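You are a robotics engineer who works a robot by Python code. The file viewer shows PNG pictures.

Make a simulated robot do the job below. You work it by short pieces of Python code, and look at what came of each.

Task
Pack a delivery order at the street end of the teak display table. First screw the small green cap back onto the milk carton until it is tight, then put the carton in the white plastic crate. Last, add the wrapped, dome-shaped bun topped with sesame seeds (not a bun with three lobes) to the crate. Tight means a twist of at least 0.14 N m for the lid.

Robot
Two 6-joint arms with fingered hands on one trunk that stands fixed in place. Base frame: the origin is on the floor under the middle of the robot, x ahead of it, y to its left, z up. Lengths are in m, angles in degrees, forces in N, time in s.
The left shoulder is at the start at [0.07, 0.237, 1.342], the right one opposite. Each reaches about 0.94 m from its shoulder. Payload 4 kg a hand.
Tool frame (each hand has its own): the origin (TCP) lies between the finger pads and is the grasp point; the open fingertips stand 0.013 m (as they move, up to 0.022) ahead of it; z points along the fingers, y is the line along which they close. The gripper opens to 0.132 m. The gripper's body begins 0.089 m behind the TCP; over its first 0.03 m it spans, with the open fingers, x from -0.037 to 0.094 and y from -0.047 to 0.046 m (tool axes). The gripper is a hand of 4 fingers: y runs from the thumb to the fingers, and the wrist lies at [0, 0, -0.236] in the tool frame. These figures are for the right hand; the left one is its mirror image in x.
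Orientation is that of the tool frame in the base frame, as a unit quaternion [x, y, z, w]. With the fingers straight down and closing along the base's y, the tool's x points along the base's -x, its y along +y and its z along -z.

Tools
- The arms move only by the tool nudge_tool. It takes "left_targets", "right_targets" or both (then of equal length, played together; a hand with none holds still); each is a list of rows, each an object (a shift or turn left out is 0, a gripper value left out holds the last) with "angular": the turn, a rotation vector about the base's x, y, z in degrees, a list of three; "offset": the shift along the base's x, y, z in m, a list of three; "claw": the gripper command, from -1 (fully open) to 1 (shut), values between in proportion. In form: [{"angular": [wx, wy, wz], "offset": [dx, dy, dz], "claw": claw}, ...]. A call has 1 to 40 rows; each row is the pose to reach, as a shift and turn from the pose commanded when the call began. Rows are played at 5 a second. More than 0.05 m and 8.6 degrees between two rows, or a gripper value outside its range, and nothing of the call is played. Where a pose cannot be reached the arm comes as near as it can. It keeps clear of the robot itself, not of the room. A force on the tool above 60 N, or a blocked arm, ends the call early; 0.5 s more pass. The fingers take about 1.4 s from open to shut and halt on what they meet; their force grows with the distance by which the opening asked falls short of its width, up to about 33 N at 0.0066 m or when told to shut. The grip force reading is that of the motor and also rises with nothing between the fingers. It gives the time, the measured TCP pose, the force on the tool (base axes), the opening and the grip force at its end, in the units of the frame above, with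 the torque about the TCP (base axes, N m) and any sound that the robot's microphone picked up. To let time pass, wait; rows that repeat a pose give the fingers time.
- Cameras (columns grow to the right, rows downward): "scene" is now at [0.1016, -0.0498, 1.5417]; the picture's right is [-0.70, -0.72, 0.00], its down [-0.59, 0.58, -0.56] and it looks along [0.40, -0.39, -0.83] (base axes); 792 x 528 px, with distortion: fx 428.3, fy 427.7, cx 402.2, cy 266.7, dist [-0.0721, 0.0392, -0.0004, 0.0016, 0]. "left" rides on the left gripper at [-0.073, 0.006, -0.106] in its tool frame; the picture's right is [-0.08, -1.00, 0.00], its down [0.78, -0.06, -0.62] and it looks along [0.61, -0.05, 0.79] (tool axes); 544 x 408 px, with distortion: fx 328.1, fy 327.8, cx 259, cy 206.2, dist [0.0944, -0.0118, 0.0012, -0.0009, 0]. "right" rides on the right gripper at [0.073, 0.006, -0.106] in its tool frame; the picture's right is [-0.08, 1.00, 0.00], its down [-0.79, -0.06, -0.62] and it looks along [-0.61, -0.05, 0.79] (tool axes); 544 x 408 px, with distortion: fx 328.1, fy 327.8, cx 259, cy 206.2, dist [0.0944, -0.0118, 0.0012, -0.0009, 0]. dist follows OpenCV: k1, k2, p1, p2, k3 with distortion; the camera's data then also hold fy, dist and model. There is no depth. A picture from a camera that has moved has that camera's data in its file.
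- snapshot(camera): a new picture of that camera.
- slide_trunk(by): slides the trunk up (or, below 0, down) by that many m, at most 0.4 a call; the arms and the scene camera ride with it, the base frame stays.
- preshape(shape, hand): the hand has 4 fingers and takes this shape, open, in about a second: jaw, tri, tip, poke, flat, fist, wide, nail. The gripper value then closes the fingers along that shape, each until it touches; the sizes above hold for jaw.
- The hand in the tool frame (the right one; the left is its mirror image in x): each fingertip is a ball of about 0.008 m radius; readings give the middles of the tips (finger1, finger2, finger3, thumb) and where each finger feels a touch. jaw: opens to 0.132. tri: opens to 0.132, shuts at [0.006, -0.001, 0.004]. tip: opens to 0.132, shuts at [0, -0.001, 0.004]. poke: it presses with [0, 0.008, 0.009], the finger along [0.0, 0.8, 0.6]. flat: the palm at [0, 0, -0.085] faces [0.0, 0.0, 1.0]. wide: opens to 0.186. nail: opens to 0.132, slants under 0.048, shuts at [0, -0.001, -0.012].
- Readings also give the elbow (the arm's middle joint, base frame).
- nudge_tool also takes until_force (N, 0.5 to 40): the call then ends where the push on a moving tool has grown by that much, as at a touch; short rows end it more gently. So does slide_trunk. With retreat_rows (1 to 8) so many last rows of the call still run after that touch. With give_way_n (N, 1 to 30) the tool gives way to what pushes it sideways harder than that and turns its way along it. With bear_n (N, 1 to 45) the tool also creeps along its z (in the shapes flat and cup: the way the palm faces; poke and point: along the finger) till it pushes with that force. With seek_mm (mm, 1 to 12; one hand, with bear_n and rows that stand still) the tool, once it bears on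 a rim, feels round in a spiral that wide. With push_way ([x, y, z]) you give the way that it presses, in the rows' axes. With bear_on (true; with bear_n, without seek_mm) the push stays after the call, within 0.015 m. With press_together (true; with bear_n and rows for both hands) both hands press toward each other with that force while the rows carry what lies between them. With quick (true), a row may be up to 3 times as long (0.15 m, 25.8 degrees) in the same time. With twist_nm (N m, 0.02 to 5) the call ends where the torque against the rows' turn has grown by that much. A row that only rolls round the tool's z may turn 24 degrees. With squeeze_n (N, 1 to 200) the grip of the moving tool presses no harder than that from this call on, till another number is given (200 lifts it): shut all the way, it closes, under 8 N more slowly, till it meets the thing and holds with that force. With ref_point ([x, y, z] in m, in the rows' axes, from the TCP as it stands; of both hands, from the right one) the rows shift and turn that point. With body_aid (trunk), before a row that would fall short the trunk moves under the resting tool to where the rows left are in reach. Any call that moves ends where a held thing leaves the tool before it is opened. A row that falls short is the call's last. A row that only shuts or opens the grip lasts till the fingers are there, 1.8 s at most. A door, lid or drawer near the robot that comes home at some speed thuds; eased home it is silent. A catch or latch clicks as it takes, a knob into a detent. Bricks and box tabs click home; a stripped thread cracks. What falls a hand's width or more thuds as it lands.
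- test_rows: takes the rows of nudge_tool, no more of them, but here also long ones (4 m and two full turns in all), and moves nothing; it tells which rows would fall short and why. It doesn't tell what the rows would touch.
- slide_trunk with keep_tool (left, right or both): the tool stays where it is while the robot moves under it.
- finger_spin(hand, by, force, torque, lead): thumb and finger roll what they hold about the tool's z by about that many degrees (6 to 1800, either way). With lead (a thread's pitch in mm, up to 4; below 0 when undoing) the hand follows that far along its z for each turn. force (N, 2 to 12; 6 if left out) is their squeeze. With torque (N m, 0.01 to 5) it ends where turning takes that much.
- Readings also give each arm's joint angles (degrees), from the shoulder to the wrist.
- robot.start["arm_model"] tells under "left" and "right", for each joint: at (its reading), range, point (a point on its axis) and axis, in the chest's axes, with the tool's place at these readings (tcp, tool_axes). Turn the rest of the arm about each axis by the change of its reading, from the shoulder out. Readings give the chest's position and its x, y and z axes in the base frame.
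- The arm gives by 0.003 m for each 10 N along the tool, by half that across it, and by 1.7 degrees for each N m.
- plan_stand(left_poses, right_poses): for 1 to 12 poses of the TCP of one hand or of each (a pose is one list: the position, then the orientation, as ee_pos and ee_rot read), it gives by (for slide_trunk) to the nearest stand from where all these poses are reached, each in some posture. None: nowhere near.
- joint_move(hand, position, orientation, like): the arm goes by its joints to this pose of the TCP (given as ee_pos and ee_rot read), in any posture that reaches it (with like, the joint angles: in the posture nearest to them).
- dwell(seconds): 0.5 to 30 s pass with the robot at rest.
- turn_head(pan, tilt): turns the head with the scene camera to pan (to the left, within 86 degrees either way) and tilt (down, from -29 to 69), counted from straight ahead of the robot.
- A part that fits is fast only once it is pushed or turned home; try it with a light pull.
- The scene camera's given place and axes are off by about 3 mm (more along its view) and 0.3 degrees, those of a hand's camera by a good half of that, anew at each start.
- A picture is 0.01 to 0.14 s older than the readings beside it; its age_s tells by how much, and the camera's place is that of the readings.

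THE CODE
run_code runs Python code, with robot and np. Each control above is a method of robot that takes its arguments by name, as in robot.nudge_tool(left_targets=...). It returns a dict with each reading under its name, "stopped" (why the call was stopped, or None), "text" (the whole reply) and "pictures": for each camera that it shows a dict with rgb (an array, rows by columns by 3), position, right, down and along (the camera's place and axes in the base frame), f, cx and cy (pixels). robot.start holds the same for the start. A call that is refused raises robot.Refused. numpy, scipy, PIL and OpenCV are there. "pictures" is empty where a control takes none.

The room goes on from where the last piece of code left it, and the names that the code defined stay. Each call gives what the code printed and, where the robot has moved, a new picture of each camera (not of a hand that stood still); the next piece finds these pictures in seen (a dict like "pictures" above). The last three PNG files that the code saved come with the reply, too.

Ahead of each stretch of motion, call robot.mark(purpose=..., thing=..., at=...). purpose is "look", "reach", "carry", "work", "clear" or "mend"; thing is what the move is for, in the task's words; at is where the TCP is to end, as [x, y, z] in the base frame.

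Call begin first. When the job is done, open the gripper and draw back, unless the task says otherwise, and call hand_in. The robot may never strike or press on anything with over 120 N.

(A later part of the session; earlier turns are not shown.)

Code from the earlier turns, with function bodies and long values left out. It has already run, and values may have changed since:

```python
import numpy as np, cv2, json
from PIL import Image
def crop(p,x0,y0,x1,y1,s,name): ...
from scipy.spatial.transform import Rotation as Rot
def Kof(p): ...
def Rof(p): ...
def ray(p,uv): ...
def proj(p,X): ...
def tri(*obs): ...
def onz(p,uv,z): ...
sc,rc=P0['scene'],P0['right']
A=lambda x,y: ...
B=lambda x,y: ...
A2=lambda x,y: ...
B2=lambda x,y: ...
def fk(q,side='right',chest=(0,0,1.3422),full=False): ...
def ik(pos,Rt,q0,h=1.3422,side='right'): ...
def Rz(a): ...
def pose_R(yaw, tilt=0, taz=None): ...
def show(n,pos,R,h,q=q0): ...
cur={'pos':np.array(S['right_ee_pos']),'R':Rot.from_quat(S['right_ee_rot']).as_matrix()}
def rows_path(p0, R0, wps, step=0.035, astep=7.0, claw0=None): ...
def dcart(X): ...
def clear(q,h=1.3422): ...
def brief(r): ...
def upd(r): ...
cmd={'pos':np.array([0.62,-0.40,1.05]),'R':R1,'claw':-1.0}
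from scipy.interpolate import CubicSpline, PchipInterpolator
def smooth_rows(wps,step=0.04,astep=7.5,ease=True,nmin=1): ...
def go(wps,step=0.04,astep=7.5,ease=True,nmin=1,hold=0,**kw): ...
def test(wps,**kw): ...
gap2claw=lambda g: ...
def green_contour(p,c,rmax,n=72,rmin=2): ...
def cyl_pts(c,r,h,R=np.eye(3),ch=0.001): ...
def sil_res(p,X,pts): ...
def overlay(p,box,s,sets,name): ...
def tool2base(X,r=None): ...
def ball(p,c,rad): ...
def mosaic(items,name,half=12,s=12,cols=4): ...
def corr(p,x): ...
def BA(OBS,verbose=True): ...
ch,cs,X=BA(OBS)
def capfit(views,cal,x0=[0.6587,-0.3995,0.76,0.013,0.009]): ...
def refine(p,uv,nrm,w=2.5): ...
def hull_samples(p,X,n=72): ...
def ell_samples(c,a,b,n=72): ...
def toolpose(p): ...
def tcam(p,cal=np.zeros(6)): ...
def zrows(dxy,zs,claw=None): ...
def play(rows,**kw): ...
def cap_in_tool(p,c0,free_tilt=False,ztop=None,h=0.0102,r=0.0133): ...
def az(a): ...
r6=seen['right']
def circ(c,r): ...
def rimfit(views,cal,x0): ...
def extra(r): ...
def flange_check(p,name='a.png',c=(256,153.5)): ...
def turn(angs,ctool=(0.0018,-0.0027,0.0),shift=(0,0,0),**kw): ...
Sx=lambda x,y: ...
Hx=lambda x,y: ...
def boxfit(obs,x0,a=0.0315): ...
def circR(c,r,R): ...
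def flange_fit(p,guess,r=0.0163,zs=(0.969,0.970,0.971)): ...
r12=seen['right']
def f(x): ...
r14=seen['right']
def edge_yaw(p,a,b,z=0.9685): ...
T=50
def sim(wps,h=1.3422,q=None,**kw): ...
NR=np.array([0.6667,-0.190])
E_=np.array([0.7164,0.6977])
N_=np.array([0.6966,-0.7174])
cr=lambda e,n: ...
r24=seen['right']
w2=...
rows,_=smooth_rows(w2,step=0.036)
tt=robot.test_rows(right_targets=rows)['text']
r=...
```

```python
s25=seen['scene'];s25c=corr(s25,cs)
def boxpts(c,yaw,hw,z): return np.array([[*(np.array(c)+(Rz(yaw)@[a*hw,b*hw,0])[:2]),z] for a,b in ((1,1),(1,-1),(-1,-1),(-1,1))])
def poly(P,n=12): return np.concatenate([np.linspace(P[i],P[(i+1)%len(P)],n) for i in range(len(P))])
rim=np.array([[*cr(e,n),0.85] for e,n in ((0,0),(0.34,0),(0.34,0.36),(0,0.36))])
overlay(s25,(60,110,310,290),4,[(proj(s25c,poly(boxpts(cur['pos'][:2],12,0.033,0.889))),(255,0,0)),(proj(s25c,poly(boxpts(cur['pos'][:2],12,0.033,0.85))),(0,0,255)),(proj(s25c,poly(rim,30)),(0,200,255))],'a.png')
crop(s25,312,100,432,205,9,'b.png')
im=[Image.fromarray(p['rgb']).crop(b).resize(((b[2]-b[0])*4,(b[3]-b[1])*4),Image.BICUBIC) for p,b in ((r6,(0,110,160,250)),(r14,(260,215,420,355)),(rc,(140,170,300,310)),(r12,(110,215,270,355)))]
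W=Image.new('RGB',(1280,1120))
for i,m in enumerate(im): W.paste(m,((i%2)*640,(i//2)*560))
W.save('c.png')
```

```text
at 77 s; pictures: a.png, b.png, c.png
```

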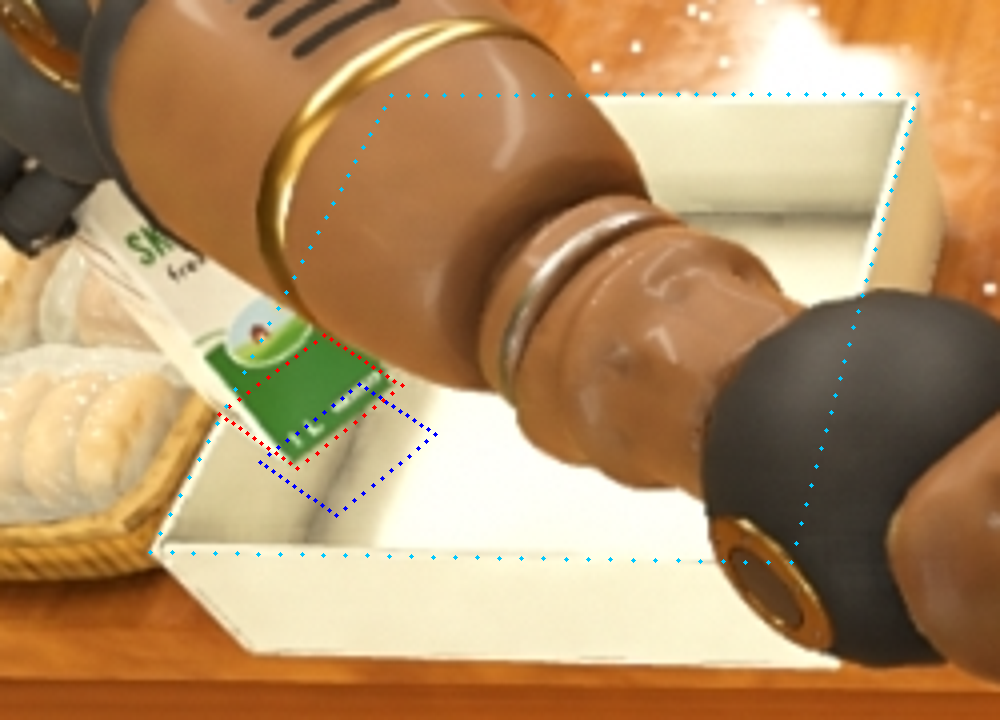

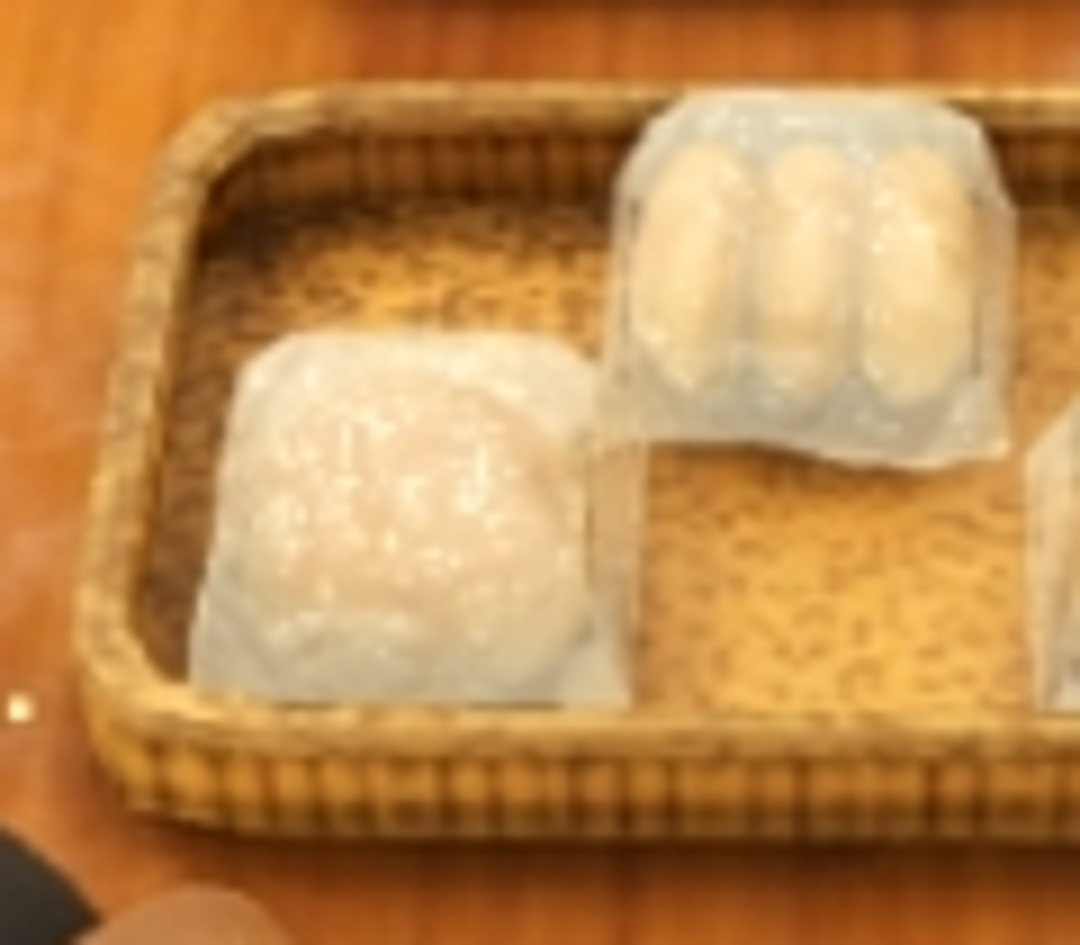

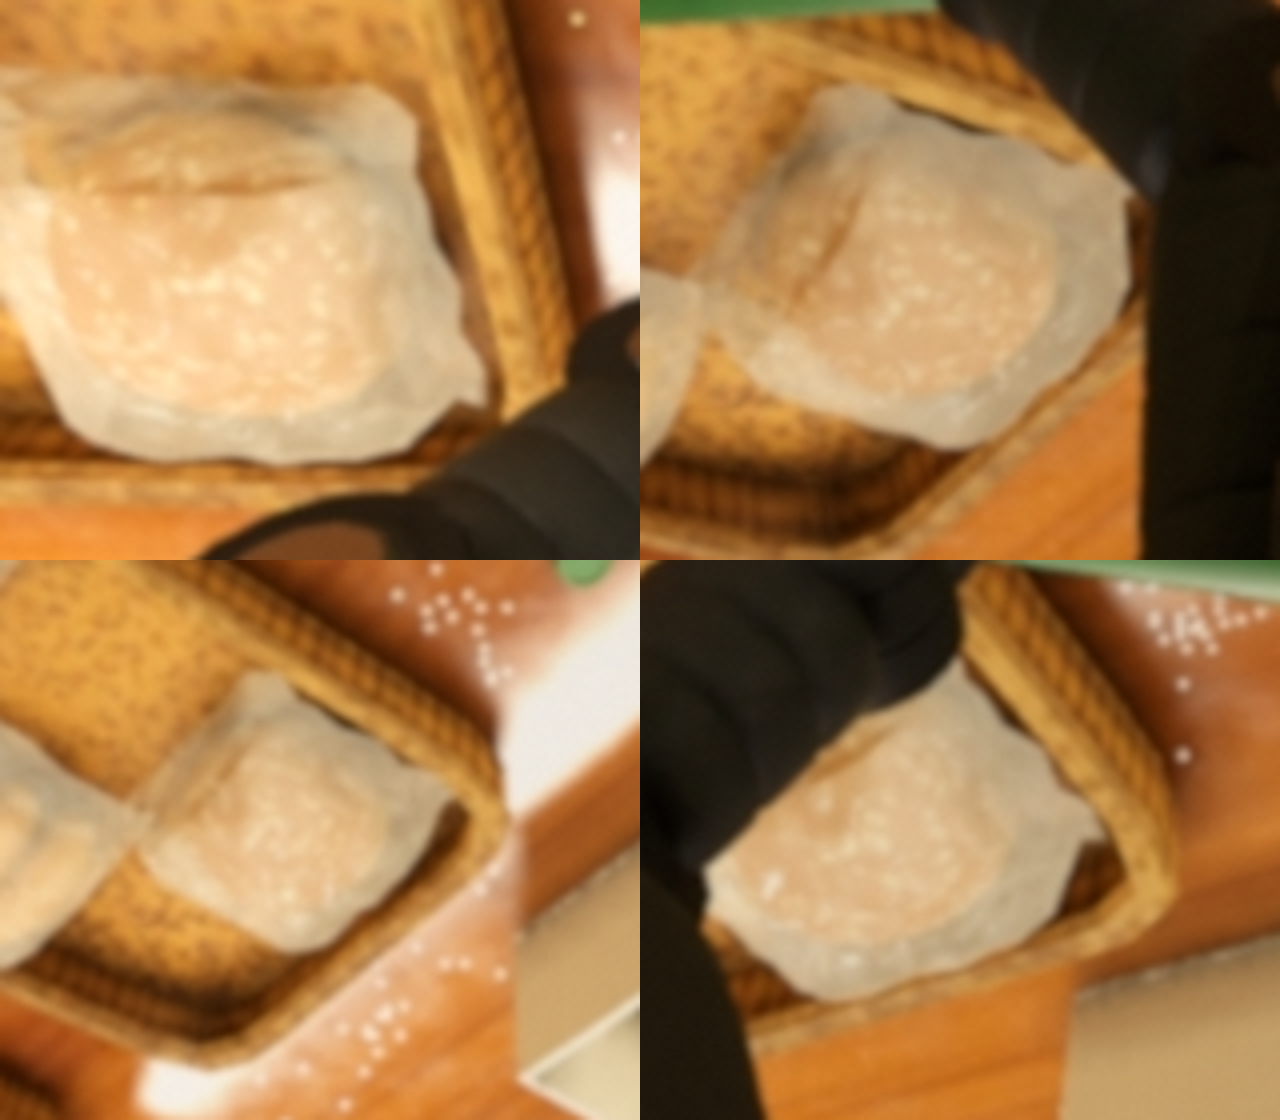

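```python
from matplotlib.path import Path as MP
def cv(pts,s,ox,oy,dx=0,dy=0): return (np.array(pts,float)-[dx,dy]+.5)/s-.5+[ox,oy]
cal=np.array([-0.0012,0,0,0,0,0])
sil=[(s25c,cv([(190,685),(193,600),(215,540),(218,470),(237,370),(290,335),(420,328),(550,335),(600,375),(648,440),(640,560),(630,705),(630,800),(185,800)],9,312,100)),
(corr(r6,cal),cv([(-80,65),(130,75),(280,82),(375,85),(415,120),(420,200),(440,260),(463,295),(463,330),(487,375),(485,405),(455,405),(410,450),(280,465),(130,458),(70,425),(35,350),(0,290),(-80,160)],4,0,110)),
(corr(r14,cal),cv([(815,95),(860,85),(895,100),(960,130),(1020,137),(1060,162),(1100,160),(1125,185),(1132,270),(1100,340),(1050,390),(985,445),(940,450),(850,425),(760,390),(715,330),(700,290),(730,220),(790,150)],4,260,215,640)),
(corr(rc,cal),cv([(240,680),(275,672),(300,700),(355,735),(400,765),(460,780),(435,820),(415,865),(370,905),(320,950),(280,950),(200,910),(145,870),(135,815),(180,765),(220,720)],4,140,170,0,560))]
en=lambda X:np.c_[(np.atleast_2d(X)[:,:2]-NR)@E_,(np.atleast_2d(X)[:,:2]-NR)@N_]
ee,nn=np.meshgrid(np.arange(-0.28,-0.06,0.002),np.arange(0.24,0.46,0.002))
XY=NR+ee.reshape(-1,1)*E_+nn.reshape(-1,1)*N_
for z in np.arange(0.75,0.84,0.01):
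    X3=np.c_[XY,np.full(len(XY),z)];ok=np.ones(len(XY),bool)
    for p,pg in sil: ok&=MP(pg).contains_points(proj(p,X3))
    if ok.any(): print(round(z,3),'e',ee.ravel()[ok].min().round(3),ee.ravel()[ok].max().round(3),'n',nn.ravel()[ok].min().round(3),nn.ravel()[ok].max().round(3))
SB=lambda x,y:tuple(cv([(x,y)],9,312,100)[0])
print('near right corner',(t_:=tri((corr(r6,cal),cv([(395,100)],4,0,110)[0]),(corr(r14,cal),cv([(845,88)],4,260,215,640)[0]),(corr(rc,cal),cv([(260,674)],4,140,170,0,560)[0]))),en(t_[0]))
print('near left corner',(t_:=tri((corr(r6,cal),cv([(487,402)],4,0,110)[0]),(corr(r12,cal),cv([(1103,838)],4,110,215,640,560)[0]),(corr(rc,cal),cv([(462,785)],4,140,170,0,560)[0]))),en(t_[0]))
for z in (0.78,0.79,0.80):
    print(z,'scene rim: left inner',en([onz(s25c,SB(130,580),z),onz(s25c,SB(195,250),z)]).round(3).tolist(),'near inner',en([onz(s25c,SB(500,705),z)]).round(3).tolist(),'near outer',en([onz(s25c,SB(500,758),z)]).round(3).tolist())
    print('   r6 rim: left inner',en([onz(corr(r6,cal),cv([(250,475)],4,0,110)[0],z)]).round(3).tolist(),'near inner',en([onz(corr(r6,cal),cv([(460,220)],4,0,110)[0],z)]).round(3).tolist())
```

```text
Traceback (most recent call last):
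  File "code65", line 2, in <module>
    from matplotlib.path import Path as MP
ModuleNotFoundError: No module named 'matplotlib'
at 77 s; pictures: none, as the robot has not moved
```

```python
def inpoly(pg,uv):
    m=np.zeros((4000,5000),np.uint8);cv2.fillPoly(m,[np.round((pg+100)*4).astype(np.int32)],1)
    q=np.round((uv+100)*4).astype(int);q[:,0]=q[:,0].clip(0,4999);q[:,1]=q[:,1].clip(0,3999);return m[q[:,1],q[:,0]]>0
def cv(pts,s,ox,oy,dx=0,dy=0): return (np.array(pts,float)-[dx,dy]+.5)/s-.5+[ox,oy]
cal=np.array([-0.0012,0,0,0,0,0])
sil=[(s25c,cv([(190,685),(193,600),(215,540),(218,470),(237,370),(290,335),(420,328),(550,335),(600,375),(648,440),(640,560),(630,705),(630,800),(185,800)],9,312,100)),
(corr(r6,cal),cv([(-80,65),(130,75),(280,82),(375,85),(415,120),(420,200),(440,260),(463,295),(463,330),(487,375),(485,405),(455,405),(410,450),(280,465),(130,458),(70,425),(35,350),(0,290),(-80,160)],4,0,110)),
(corr(r14,cal),cv([(815,95),(860,85),(895,100),(960,130),(1020,137),(1060,162),(1100,160),(1125,185),(1132,270),(1100,340),(1050,390),(985,445),(940,450),(850,425),(760,390),(715,330),(700,290),(730,220),(790,150)],4,260,215,640)),
(corr(rc,cal),cv([(240,680),(275,672),(300,700),(355,735),(400,765),(460,780),(435,820),(415,865),(370,905),(320,950),(280,950),(200,910),(145,870),(135,815),(180,765),(220,720)],4,140,170,0,560))]
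en=lambda X:np.c_[(np.atleast_2d(X)[:,:2]-NR)@E_,(np.atleast_2d(X)[:,:2]-NR)@N_]
ee,nn=np.meshgrid(np.arange(-0.28,-0.06,0.002),np.arange(0.24,0.46,0.002))
XY=NR+ee.reshape(-1,1)*E_+nn.reshape(-1,1)*N_
for z in np.arange(0.75,0.84,0.01):
    X3=np.c_[XY,np.full(len(XY),z)];ok=np.ones(len(XY),bool)
    for p,pg in sil: ok&=inpoly(pg,proj(p,X3))
    if ok.any(): print(round(z,3),'e',ee.ravel()[ok].min().round(3),ee.ravel()[ok].max().round(3),'n',nn.ravel()[ok].min().round(3),nn.ravel()[ok].max().round(3))
SB=lambda x,y:tuple(cv([(x,y)],9,312,100)[0])
print('near right corner',(t_:=tri((corr(r6,cal),cv([(395,100)],4,0,110)[0]),(corr(r14,cal),cv([(845,88)],4,260,215,640)[0]),(corr(rc,cal),cv([(260,674)],4,140,170,0,560)[0]))),en(t_[0]))
print('near left corner',(t_:=tri((corr(r6,cal),cv([(487,402)],4,0,110)[0]),(corr(r12,cal),cv([(1103,838)],4,110,215,640,560)[0]),(corr(rc,cal),cv([(462,785)],4,140,170,0,560)[0]))),en(t_[0]))
for z in (0.78,0.79,0.80):
    print(z,'scene rim: left inner',en([onz(s25c,SB(130,580),z),onz(s25c,SB(195,250),z)]).round(3).tolist(),'near inner',en([onz(s25c,SB(500,705),z)]).round(3).tolist(),'near outer',en([onz(s25c,SB(500,758),z)]).round(3).tolist())
    print('   r6 rim: left inner',en([onz(corr(r6,cal),cv([(250,475)],4,0,110)[0],z)]).round(3).tolist(),'near inner',en([onz(corr(r6,cal),cv([(460,220)],4,0,110)[0],z)]).round(3).tolist())
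```

```text
0.75 e -0.228 -0.1 n 0.296 0.452
0.76 e -0.23 -0.102 n 0.29 0.442
0.77 e -0.232 -0.104 n 0.284 0.434
0.78 e -0.232 -0.108 n 0.28 0.424
0.79 e -0.234 -0.11 n 0.274 0.416
0.8 e -0.234 -0.116 n 0.27 0.406
0.81 e -0.236 -0.122 n 0.266 0.398
0.82 e -0.236 -0.128 n 0.26 0.388
0.83 e -0.238 -0.14 n 0.256 0.374
near right corner (array([ 0.7016, -0.5605,  0.7668]), [0.001, 0.001, 0.0016]) [[-0.23349549  0.29010804]]
near left corner (array([ 0.7844, -0.4728,  0.7668]), [0.0025, 0.0034, 0.0058]) [[-0.11298928  0.28487054]]
0.78 scene rim: left inner [[-0.088, 0.326], [-0.089, 0.473]] near inner [[-0.197, 0.278]] near outer [[-0.199, 0.257]]
   r6 rim: left inner [[-0.084, 0.372]] near inner [[-0.199, 0.275]]
0.79 scene rim: left inner [[-0.091, 0.315], [-0.092, 0.46]] near inner [[-0.199, 0.268]] near outer [[-0.2, 0.247]]
   r6 rim: left inner [[-0.093, 0.365]] near inner [[-0.205, 0.27]]
0.8 scene rim: left inner [[-0.094, 0.304], [-0.095, 0.447]] near inner [[-0.2, 0.257]] near outer [[-0.202, 0.238]]
   r6 rim: left inner [[-0.102, 0.358]] near inner [[-0.212, 0.266]]
at 77 s; pictures: none, as the robot has not moved
```

```python
r=upd(robot.slide_trunk(by=-0.118));brief(r)
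cmd['pos']=cmd['pos']+[0,0,-0.118]
if r['stopped'] is None:
    r=play(zrows((0,0),-np.r_[0.004,0.008,np.arange(0.0105,0.031,0.002)]),until_force=7);extra(r)
```

```text
stopped None
clock 78.9
right_ee_pos [0.9016, -0.0594, 0.9506]
right_ee_rot [-0.097, 0.903, 0.044, 0.417]
right_force [-1.0, 0.8, -10.1]
right_torque [0.01, 0.07, 0.0]
right_finger_gap 0.0605
right_grip_force 30.3
right_fingertips [[0.0223, 0.0383, 0.0053], [-0.0002, 0.0373, 0.0054], [-0.0227, 0.0374, 0.0052], [0.0011, -0.0414, 0.0031]]
right_joint angles [59.9, -12.6, 0.0, 39.8, -4.0, -50.7, -93.1]
chest position [0.0012, 0.0008, 1.2234]
stopped stopped in row 10 (right hand): the force on the tool changed by as much as was asked; the commanded pose now lies on the row's line, as far along as the tool got
clock 81.3
right_ee_pos [0.9004, -0.0597, 0.9347]
right_ee_rot [-0.096, 0.903, 0.046, 0.417]
right_force [0.6, -0.3, -5.3]
right_torque [0.06, 0.03, 0.0]
right_finger_gap 0.0605
right_grip_force 29.9
right_fingertips [[0.0223, 0.0383, 0.0053], [-0.0002, 0.0373, 0.0054], [-0.0227, 0.0374, 0.0052], [0.0011, -0.0414, 0.0031]]
right_joint angles [59.3, -12.4, 0.0, 38.2, -3.9, -48.3, -93.2]
chest position [0.0009, 0.0007, 1.2233]
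['right_touch: [[0.0232, 0.0319, 0.0056], [0.0006, 0.0321, 0.005], [-0.0228, 0.0313, 0.0048], [-0.0002, -0.0355, 0.0024]]', "right joints allow a turn about the tool's z of: [260.0, -80.0]"]
at 81 s; pictures: scene, right, left
```

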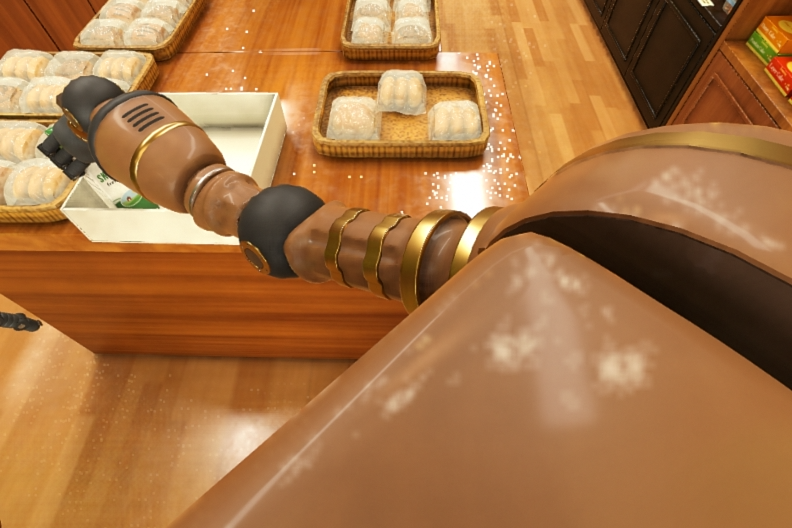

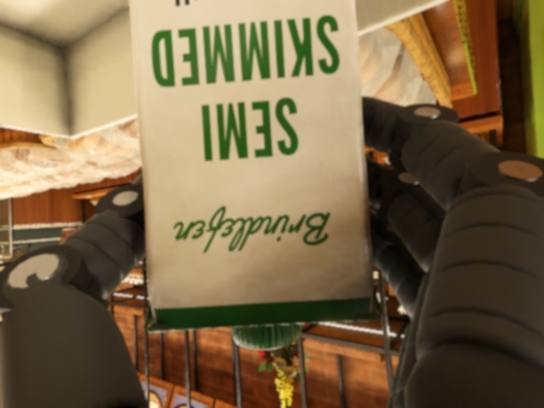

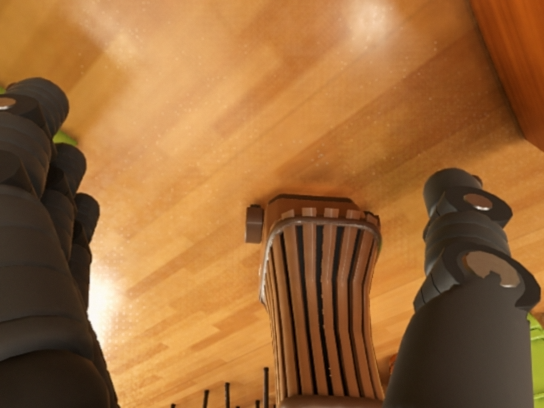

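```python
s26=seen['scene'];t26,R26=toolpose(seen['right']);print(t26)
robot.mark(purpose='clear',thing='milk carton',at=[0.818,-0.08,1.012])
b=-R26[:,2]
rows=[{'offset':[0,0,-0.0015]},{'offset':[0,0,-0.0018],'claw':gap2claw(0.075)},{'offset':[0,0,-0.0018],'claw':gap2claw(0.095)}]
for s_,g in ((0.012,0.112),(0.04,0.128),(0.075,0.132),(0.10,0.132),(0.112,0.132)):
    rows.append({'offset':list(map(float,b*s_+[0,0,0.05*s_])),'claw':gap2claw(g)})
r=play(rows);extra(r)
```

```text
[ 0.90219045 -0.06005983  0.93581775]
stopped None
clock 85.4
right_ee_pos [0.8164, -0.0802, 1.0122]
right_ee_rot [-0.096, 0.902, 0.045, 0.419]
right_force [-0.2, 0.3, -0.6]
right_torque [0.01, 0.04, -0.02]
right_finger_gap 0.1318
right_grip_force 0.1
right_fingertips [[0.0227, 0.0734, 0.0053], [-0.0002, 0.0739, 0.0046], [-0.023, 0.0742, 0.0048], [0.0003, -0.075, 0.0039]]
right_joint angles [45.6, -15.0, 0.0, 77.0, -5.9, -73.5, -97.3]
chest position [0.0001, -0.0004, 1.2236]
["right joints allow a turn about the tool's z of: [270.0, -70.0]"]
at 85 s; pictures: scene, right
```

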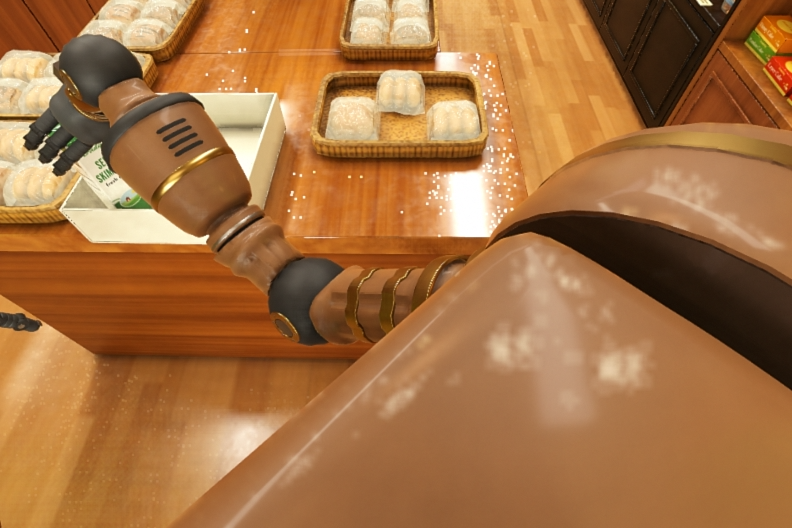

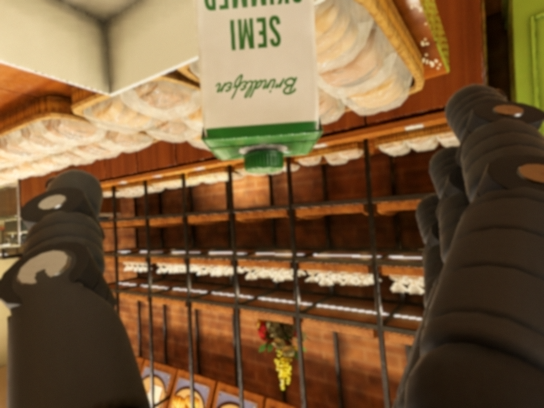

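```python
r27=seen['right'];crop(r27,200,115,330,185,9,'a.png')
CART=np.array([0.902,-0.06]);CYAW=12
HP=np.array([[0,-.085,.013],[.04,.082,.013],[-.04,.082,.013],[0,0,.013],[.1,.03,-.089],[.1,-.03,-.089],[.11,0,-.11],[-.04,.046,-.089],[-.04,-.046,-.089],[0,-.07,-.05],[0,.07,-.05]])
BUN=cr(-0.177,0.345);print(BUN)
AZ=-45.8;TB=30
RB=pose_R(AZ+180,TB,AZ)
h=1.2236
qb=show('pre',[*BUN,0.90],RB,h,[55,22,0,35,5,-60,125])
for hh in (1.16,1.14,1.12): show('grasp',[*BUN,0.78],RB,hh,qb)
qa=np.array(cur['q'])
for s in np.linspace(0,1,11):
    q=qa*(1-s)+qb*s;p,R=fk(q,'right',(0,0,h));print(round(s,1),p.round(3),R[:,2].round(2),clear(q,h),'lowest',(p+HP@R.T)[:,2].min().round(3))
```

```text
[ 0.7802242 -0.5609959]
pre h 1.2236 [ 59.6  21.7   0.   37.6  -3.6 -72.5 119.7] 0.0 elbow [ 0.373 -0.369  1.082] wrist [ 0.698 -0.476  1.105]
grasp h 1.16 [ 60.1  20.8   0.   27.4  -4.8 -62.9 121.2] 0.0 elbow [ 0.376 -0.364  1.02 ] wrist [ 0.698 -0.477  0.985]
grasp h 1.14 [ 59.4  21.1   0.   32.   -4.2 -66.8 120.6] 0.0 elbow [ 0.373 -0.366  0.997] wrist [ 0.698 -0.476  0.985]
grasp h 1.12 [ 59.3  21.5   0.   35.4  -3.8 -70.1 120.1] 0.0 elbow [ 0.372 -0.368  0.977] wrist [ 0.698 -0.477  0.984]
0.0 [ 0.818 -0.078  1.012] [ 0.75  0.16 -0.64] (np.float64(0.043), np.float64(0.223)) lowest 0.973
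0.1 [ 0.829 -0.116  0.992] [ 0.72  0.1  -0.68] (np.float64(0.025), np.float64(0.208)) lowest 0.964
0.2 [ 0.837 -0.159  0.974] [ 0.7   0.04 -0.71] (np.float64(0.017), np.float64(0.196)) lowest 0.929
0.3 [ 0.843 -0.204  0.957] [ 0.67 -0.02 -0.74] (np.float64(0.027), np.float64(0.191)) lowest 0.901
0.4 [ 0.846 -0.252  0.943] [ 0.63 -0.08 -0.77] (np.float64(0.086), np.float64(0.195)) lowest 0.882
0.5 [ 0.845 -0.302  0.931] [ 0.59 -0.14 -0.79] (np.float64(0.107), np.float64(0.208)) lowest 0.869
0.6 [ 0.84  -0.353  0.921] [ 0.55 -0.19 -0.81] (np.float64(0.148), np.float64(0.229)) lowest 0.864
0.7 [ 0.832 -0.405  0.913] [ 0.51 -0.24 -0.83] (np.float64(0.21), np.float64(0.257)) lowest 0.864
0.8 [ 0.819 -0.458  0.907] [ 0.46 -0.29 -0.84] (np.float64(0.286), np.float64(0.29)) lowest 0.87
0.9 [ 0.802 -0.51   0.903] [ 0.4  -0.33 -0.86] (np.float64(0.338), np.float64(0.328)) lowest 0.878
1.0 [ 0.78  -0.561  0.9  ] [ 0.35 -0.36 -0.87] (np.float64(0.391), np.float64(0.369)) lowest 0.869
at 85 s; pictures: a.png
```

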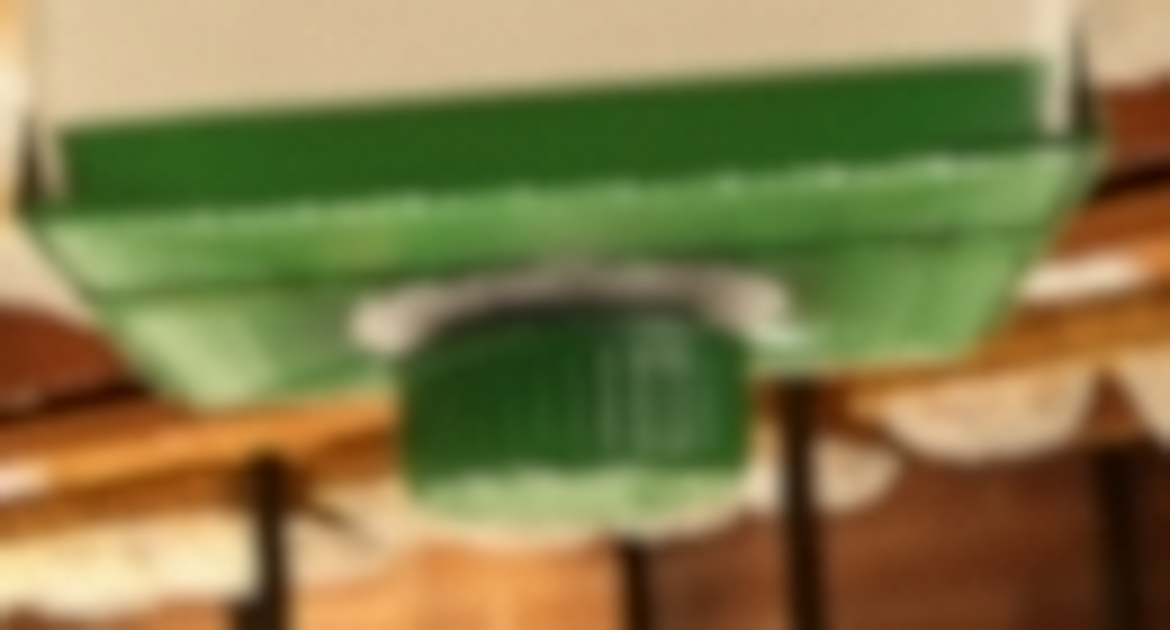

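```python
def param_rows(fn,n):
    p0,R0=cmd['pos'],cmd['R'];w=np.ones(n);w[0]=.6;w[-1]=.5;ss=np.cumsum(w)/w.sum();rows=[];out=[];pp,RR=p0,R0;mx=[0,0];prev=np.zeros(3)
    for s in ss:
        p,R=fn(s);mx=[max(mx[0],np.linalg.norm(p-pp)),max(mx[1],np.degrees(Rot.from_matrix(R@RR.T).magnitude()))];pp,RR=p,R
        rv=Rot.from_matrix(R@R0.T).as_rotvec();a=np.linalg.norm(rv)
        if a>1e-6:
            alt=rv/a*(a-2*np.pi)
            if np.linalg.norm(alt-prev)<np.linalg.norm(rv-prev): rv=alt
        prev=rv;rows.append({'offset':list(map(float,p-p0)),'angular':list(map(float,np.degrees(rv)))});out.append((p,R))
    print('max step',np.round(mx,3));return rows,out
t27,R27=toolpose(r27);cmd['pos'],cmd['R']=t27.copy(),pose_R(12,50)
PP=PchipInterpolator([0,0.25,0.55,0.8,1],np.array([t27,[0.785,-0.20,1.015],[0.765,-0.39,0.99],[0.772,-0.515,0.945],[*BUN,0.895]]))
fn=lambda s:(PP(s),pose_R(12+(AZ-180-12)*s,50+(TB-50)*s,12+(AZ-12)*s))
rows,out=param_rows(fn,29);q=cur['q']
for p,R in out[::2]:
    q,e=ik(p,R,q,h);print(p.round(3),q,e,clear(q,h)[0],(p+HP@R.T)[:,2].min().round(3))
print(robot.test_rows(right_targets=rows)['text'])
```

```text
max step [0.024 8.272]
[ 0.814 -0.09   1.012] [ 45.  -14.4   0.   78.5  -6.4 -74.6 -92.5] 0.0 0.049 0.978
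[ 0.803 -0.121  1.014] [ 44.1 -12.6   0.   82.   -7.8 -78.2 -77. ] 0.0 0.05 0.987
[ 0.794 -0.155  1.015] [ 43.5 -10.1   0.   84.7  -8.3 -81.6 -61.6] 0.0 0.06 0.975
[ 0.786 -0.192  1.015] [ 43.3  -6.9   0.   86.5  -8.  -84.6 -46.1] 0.0 0.063 0.965
[ 0.78  -0.233  1.014] [ 43.2  -2.8   0.   87.5  -6.8 -87.  -30.5] 0.0 0.081 0.956
[ 0.774 -0.279  1.009] [ 43.1   2.2   0.   87.7  -4.4 -88.7 -14.8] 0.0 0.133 0.946
[ 0.768 -0.327  1.002] [ 43.1   7.4   0.   86.6  -1.6 -89.5   0.9] 0.0 0.189 0.937
[ 0.765 -0.372  0.994] [ 43.4  12.1   0.   84.1   0.7 -89.3  16.5] 0.0 0.217 0.929
[ 0.765 -0.413  0.985] [ 44.4  15.7   0.   80.2   2.1 -88.4  31.7] 0.0 0.237 0.924
[ 0.767 -0.453  0.973] [ 45.9  18.8   0.   74.8   3.  -86.5  46.7] 0.0 0.27 0.918
[ 0.77  -0.489  0.959] [ 47.8  20.9   0.   68.3   3.1 -84.   61.4] 0.0 0.314 0.912
[ 0.772 -0.516  0.944] [ 50.1  21.9   0.   61.5   2.2 -81.5  76.4] 0.0 0.353 0.906
[ 0.775 -0.537  0.928] [ 52.8  22.2   0.   54.    0.5 -78.7  91.8] 0.0 0.37 0.899
[ 0.778 -0.553  0.91 ] [ 56.2  22.1   0.   45.1  -1.6 -75.2 107.5] 0.0 0.387 0.885
[ 0.78  -0.561  0.895] [ 59.5  21.6   0.   37.   -3.6 -71.8 119.8] 0.0 0.391 0.864
every row is in reach
right fingertips at the last pose, as now bent (base frame): [[0.744, -0.625, 0.902], [0.73, -0.611, 0.891], [0.716, -0.597, 0.879], [0.836, -0.506, 0.891]]
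at 85 s; pictures: scene
```

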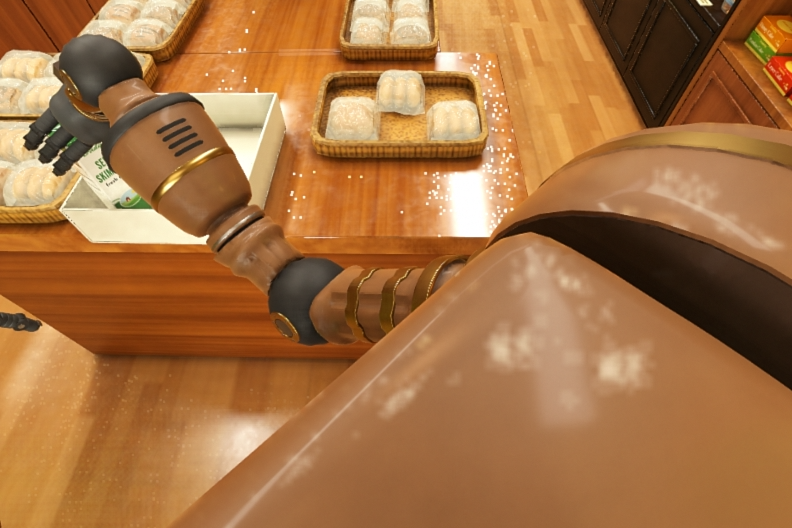

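```python
robot.mark(purpose='reach',thing='wrapped sesame bun',at=[0.780,-0.561,0.782])
r=play(rows+[rows[-1]]);extra(r);cmd['R']=RB
```

```text
stopped None
clock 91.8
right_ee_pos [0.7813, -0.5585, 0.8939]
right_ee_rot [0.891, -0.373, 0.238, 0.1]
right_force [-0.1, -0.2, -0.7]
right_torque [0.03, -0.01, -0.04]
right_finger_gap 0.1318
right_grip_force 0.1
right_fingertips [[0.0227, 0.0734, 0.0053], [-0.0002, 0.0739, 0.0046], [-0.023, 0.0742, 0.0048], [0.0003, -0.075, 0.0039]]
right_joint angles [59.3, 21.5, 0.0, 37.3, -3.7, -71.9, 119.6]
chest position [0.001, 0.0002, 1.2231]
["right joints allow a turn about the tool's z of: [50.0, -290.0]"]
at 92 s; pictures: scene, right
```

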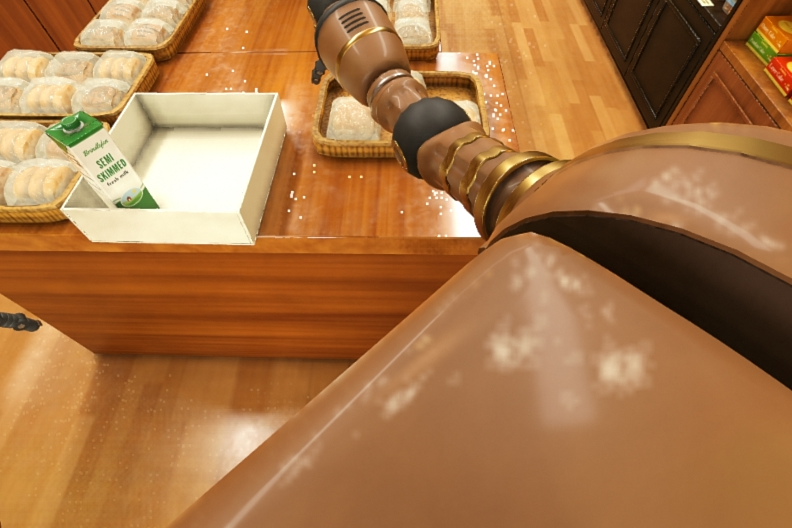

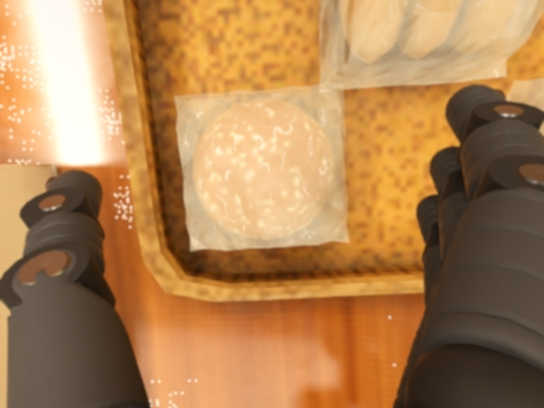

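```python
r28=seen['right'];s28=seen['scene'];t28,R28=toolpose(r28);c28=corr(r28,cal);print(t28,en(t28))
for nm,uv,z in [('FL',(175,96),.767),('FR',(344,87),.767),('NL',(190,251),.767),('NR',(349,242),.767),('bunL',(193,172),.78),('bunR',(335,168),.78),('bunF',(264,99),.78),('bunN',(264,240),.78),('rim in',(145,170),.786),('rim out',(126,170),.786),('wall foot',(160,170),.756),('rim near',(270,283),.786),('nb corner',(320,90),.767)]:
    print(nm,en(onz(c28,uv,z)).round(3))
print(tri((c28,(190,251)),(corr(r6,cal),cv([(487,402)],4,0,110)[0]),(corr(r12,cal),cv([(1103,838)],4,110,215,640,560)[0])))
sil.append((c28,np.array([(175,96),(260,90),(344,87),(349,242),(270,248),(190,251),(181,170)],float)))
for z in np.arange(0.75,0.83,0.01):
    X3=np.c_[XY,np.full(len(XY),z)];ok=np.ones(len(XY),bool)
    for p,pg in sil: ok&=inpoly(pg,proj(p,X3))
    if ok.any(): print(round(z,3),'e',ee.ravel()[ok].min().round(3),ee.ravel()[ok].max().round(3),'n',nn.ravel()[ok].min().round(3),nn.ravel()[ok].max().round(3))
crop(r28,100,50,400,320,4,'a.png')
crop(r24,350,30,520,140,6,'b.png')
```

```text
[ 0.78077604 -0.55749805  0.89332371] [[-0.17467932  0.34310848]]
FL [[-0.11   0.404]]
FR [[-0.235  0.402]]
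NL [[-0.11   0.284]]
NR [[-0.236  0.285]]
bunL [[-0.121  0.347]]
bunR [[-0.225  0.344]]
bunF [[-0.177  0.395]]
bunN [[-0.17   0.293]]
rim in [[-0.089  0.351]]
rim out [[-0.075  0.352]]
wall foot [[-0.089  0.35 ]]
rim near [[-0.173  0.262]]
nb corner [[-0.218  0.401]]
(array([ 0.7857, -0.4734,  0.7696]), [0.0019, 0.0016, 0.0006])
0.75 e -0.228 -0.104 n 0.296 0.406
0.76 e -0.23 -0.108 n 0.29 0.404
0.77 e -0.232 -0.11 n 0.286 0.402
0.78 e -0.232 -0.112 n 0.288 0.4
0.79 e -0.23 -0.116 n 0.29 0.398
0.8 e -0.228 -0.118 n 0.294 0.396
0.81 e -0.226 -0.122 n 0.296 0.394
0.82 e -0.224 -0.128 n 0.298 0.388
at 92 s; pictures: a.png, b.png
```

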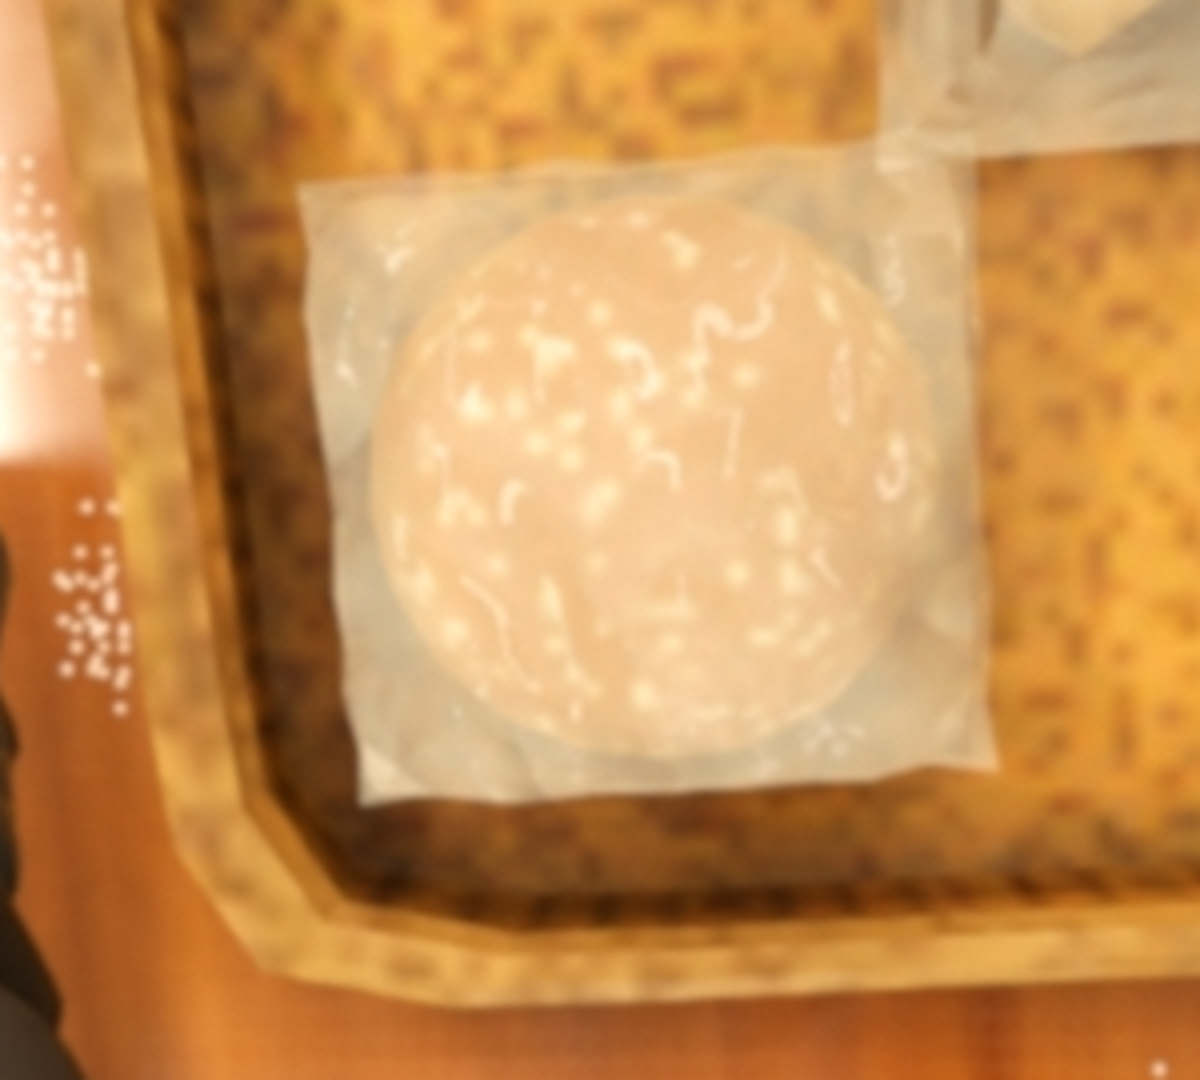

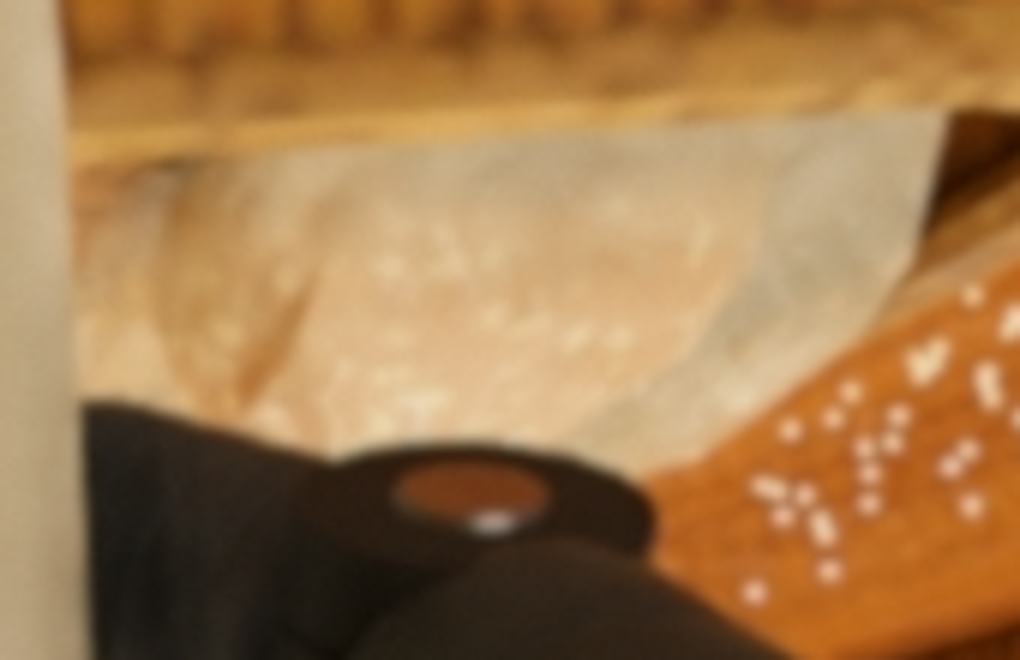

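```python
r=upd(robot.slide_trunk(by=-0.08));brief(r)
if r['stopped'] is None:
    cmd['pos']=cur['pos'].copy()
    d=-0.0033*E_-0.001*N_
    z0=cur['pos'][2]
    r=play(zrows(d,np.r_[np.linspace(z0,0.793,5)[1:],np.arange(0.7905,0.7825,-0.0025)]-z0),until_force=3);extra(r);print(en(cur['pos']))
```

```text
stopped None
clock 93.3
right_ee_pos [0.7809, -0.5578, 0.8154]
right_ee_rot [0.891, -0.373, 0.24, 0.101]
right_force [0.2, 0.7, 0.4]
right_torque [0.01, 0.02, 0.0]
right_finger_gap 0.1318
right_grip_force 0.1
right_fingertips [[0.0227, 0.0734, 0.0053], [-0.0002, 0.0739, 0.0046], [-0.023, 0.0742, 0.0048], [0.0003, -0.075, 0.0039]]
right_joint angles [59.4, 21.4, 0.0, 37.2, -3.7, -71.7, 119.6]
chest position [-0.0006, -0.0, 1.1459]
stopped None
clock 95.3
right_ee_pos [0.7779, -0.5588, 0.7833]
right_ee_rot [0.891, -0.372, 0.239, 0.101]
right_force [-0.1, 0.3, 0.1]
right_torque [-0.01, -0.02, 0.01]
right_finger_gap 0.1318
right_grip_force 0.0
right_fingertips [[0.0227, 0.0734, 0.0053], [-0.0002, 0.0739, 0.0046], [-0.023, 0.0742, 0.0048], [0.0, -0.0759, 0.0044]]
right_joint angles [58.0, 21.2, 0.0, 34.4, -3.7, -67.8, 120.4]
chest position [0.0006, -0.0002, 1.1454]
["right joints allow a turn about the tool's z of: [50.0, -290.0]"]
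[[-0.17764808  0.34203904]]
at 95 s; pictures: scene, right, left
```

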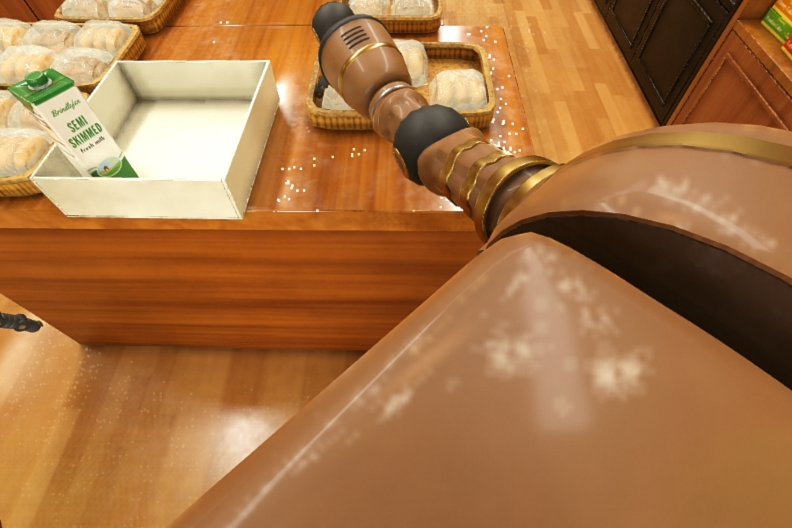

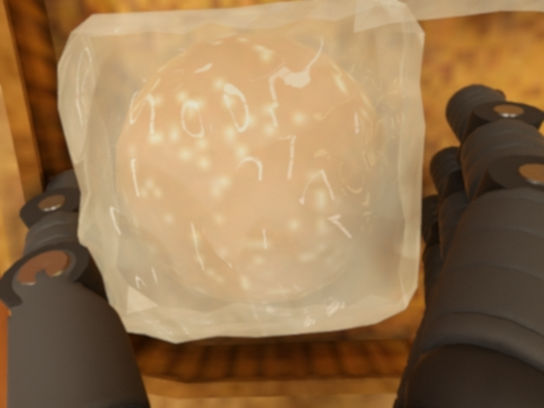

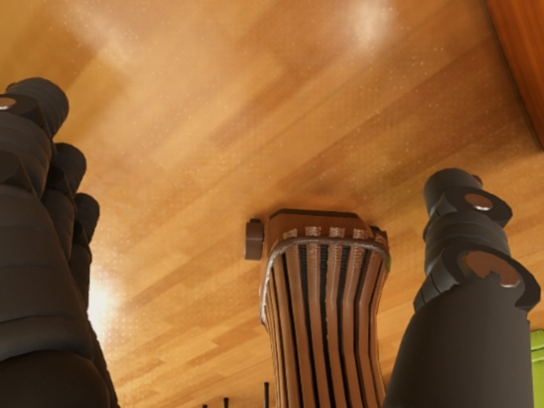

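```python
r29=seen['right']
r=play([{'claw':gap2claw(0.12)},{'claw':1.0},{'claw':1.0},{'claw':1.0}],squeeze_n=8);extra(r)
```

```text
stopped None
clock 96.9
right_ee_pos [0.7778, -0.559, 0.7831]
right_ee_rot [0.892, -0.371, 0.238, 0.101]
right_force [0.2, -1.0, 0.3]
right_torque [-0.01, 0.01, 0.03]
right_finger_gap 0.1174
right_grip_force 7.4
right_fingertips [[0.023, 0.0655, 0.0062], [0.0001, 0.0657, 0.0059], [-0.0235, 0.0661, 0.006], [0.0001, -0.0662, 0.0036]]
right_joint angles [58.0, 21.2, 0.0, 34.4, -3.8, -67.8, 120.4]
chest position [0.0006, -0.0003, 1.1454]
['right_mean force: [0.08, 0.16, 0.19]', 'right_touch: [[0.0213, 0.0595, 0.009], [0.0006, 0.0596, 0.0028], [-0.0236, 0.0598, -0.0191], [0.0003, -0.0589, -0.0003]]', "right joints allow a turn about the tool's z of: [50.0, -290.0]"]
at 97 s; pictures: scene, right
```

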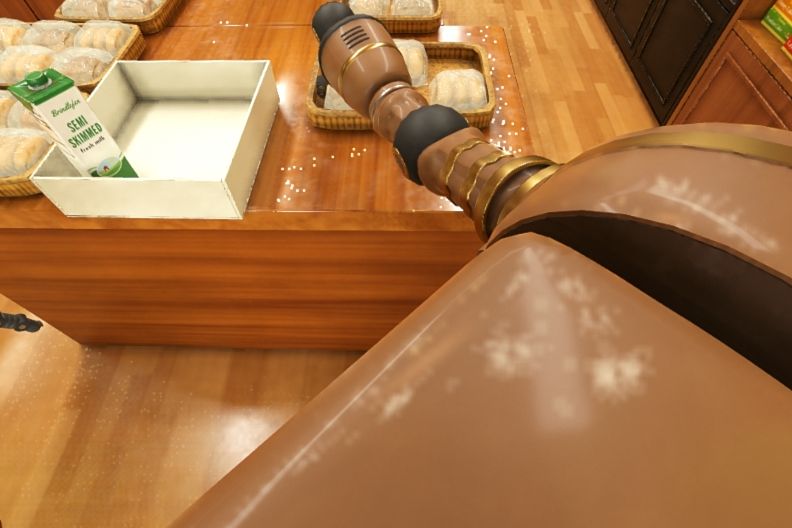

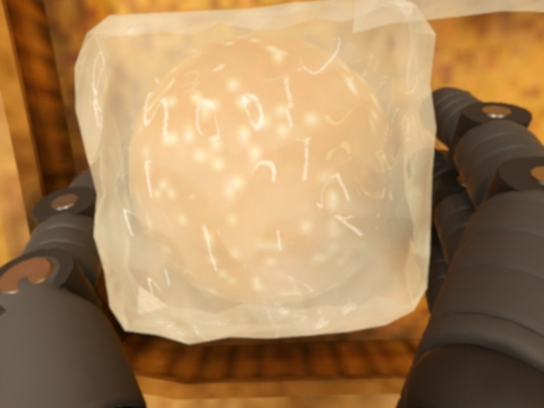

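```python
r30=seen['right'];t30,R30=toolpose(r30);h=1.1454
g=[]
for z in np.linspace(0.013,-0.085,8):
    yy=np.interp(z,[-0.085,-0.05,0.013],[0.05,0.08,0.085])
    g+=[[0.015,-yy,z],[-0.015,-yy,z],[.04,yy,z],[-.04,yy,z]]
for z in (-0.089,-0.12,-0.16): g+=[[-.04,.047,z],[-.04,-.047,z],[.04,.047,z],[.04,-.047,z]]
g+=[[.1,.025,-.1],[.1,-.025,-.1]];g=np.array(g)
bunl=np.array([[a*0.062,b*0.062,z] for a in(-1,1) for b in(-1,1) for z in(-0.028,0.03)])
for azp,xy in [(0,(0.86,-0.205)),(-10,(0.855,-0.21)),(-20,(0.85,-0.21)),(-20,(0.845,-0.205)),(-30,(0.84,-0.21))]:
    R=pose_R(azp+180,TB,azp);p=np.array([*xy,0.783]);Xh=p+g@R.T;Xb=p+bunl@Rz(azp).T;Xa=np.r_[Xh,Xb];low=Xa[Xa[:,2]<0.86]
    q,e=ik(p,R,[55,0,0,35,0,-65,100],h);print(azp,xy,q,e,'walls',(en(low).min(0)-0.005).round(3),'carton hand/bun',dcart(Xh).min().round(3),dcart(Xb).min().round(3))
```

```text
0 (0.86, -0.205) [ 61.6  -2.7   0.   31.1  -2.6 -62.7  92.6] 0.0 walls [0.026 0.052] carton hand/bun 0.021 0.052
-10 (0.855, -0.21) [ 60.6  -4.1   0.   33.   -9.4 -64.5 104.9] 0.0 walls [0.018 0.049] carton hand/bun 0.029 0.07
-20 (0.85, -0.21) [ 61.4  -5.8   0.   31.3 -16.1 -65.8 117.5] 0.0 walls [0.015 0.045] carton hand/bun 0.029 0.071
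-20 (0.845, -0.205) [ 59.5  -6.3   0.   34.9 -16.5 -67.5 117.3] 0.0 walls [0.015 0.038] carton hand/bun 0.025 0.074
-30 (0.84, -0.21) [ 61.6  -7.4   0.   30.6 -22.  -68.5 129.5] 0.0 walls [0.012 0.041] carton hand/bun 0.032 0.065
at 97 s; pictures: none, as the robot has not moved
```

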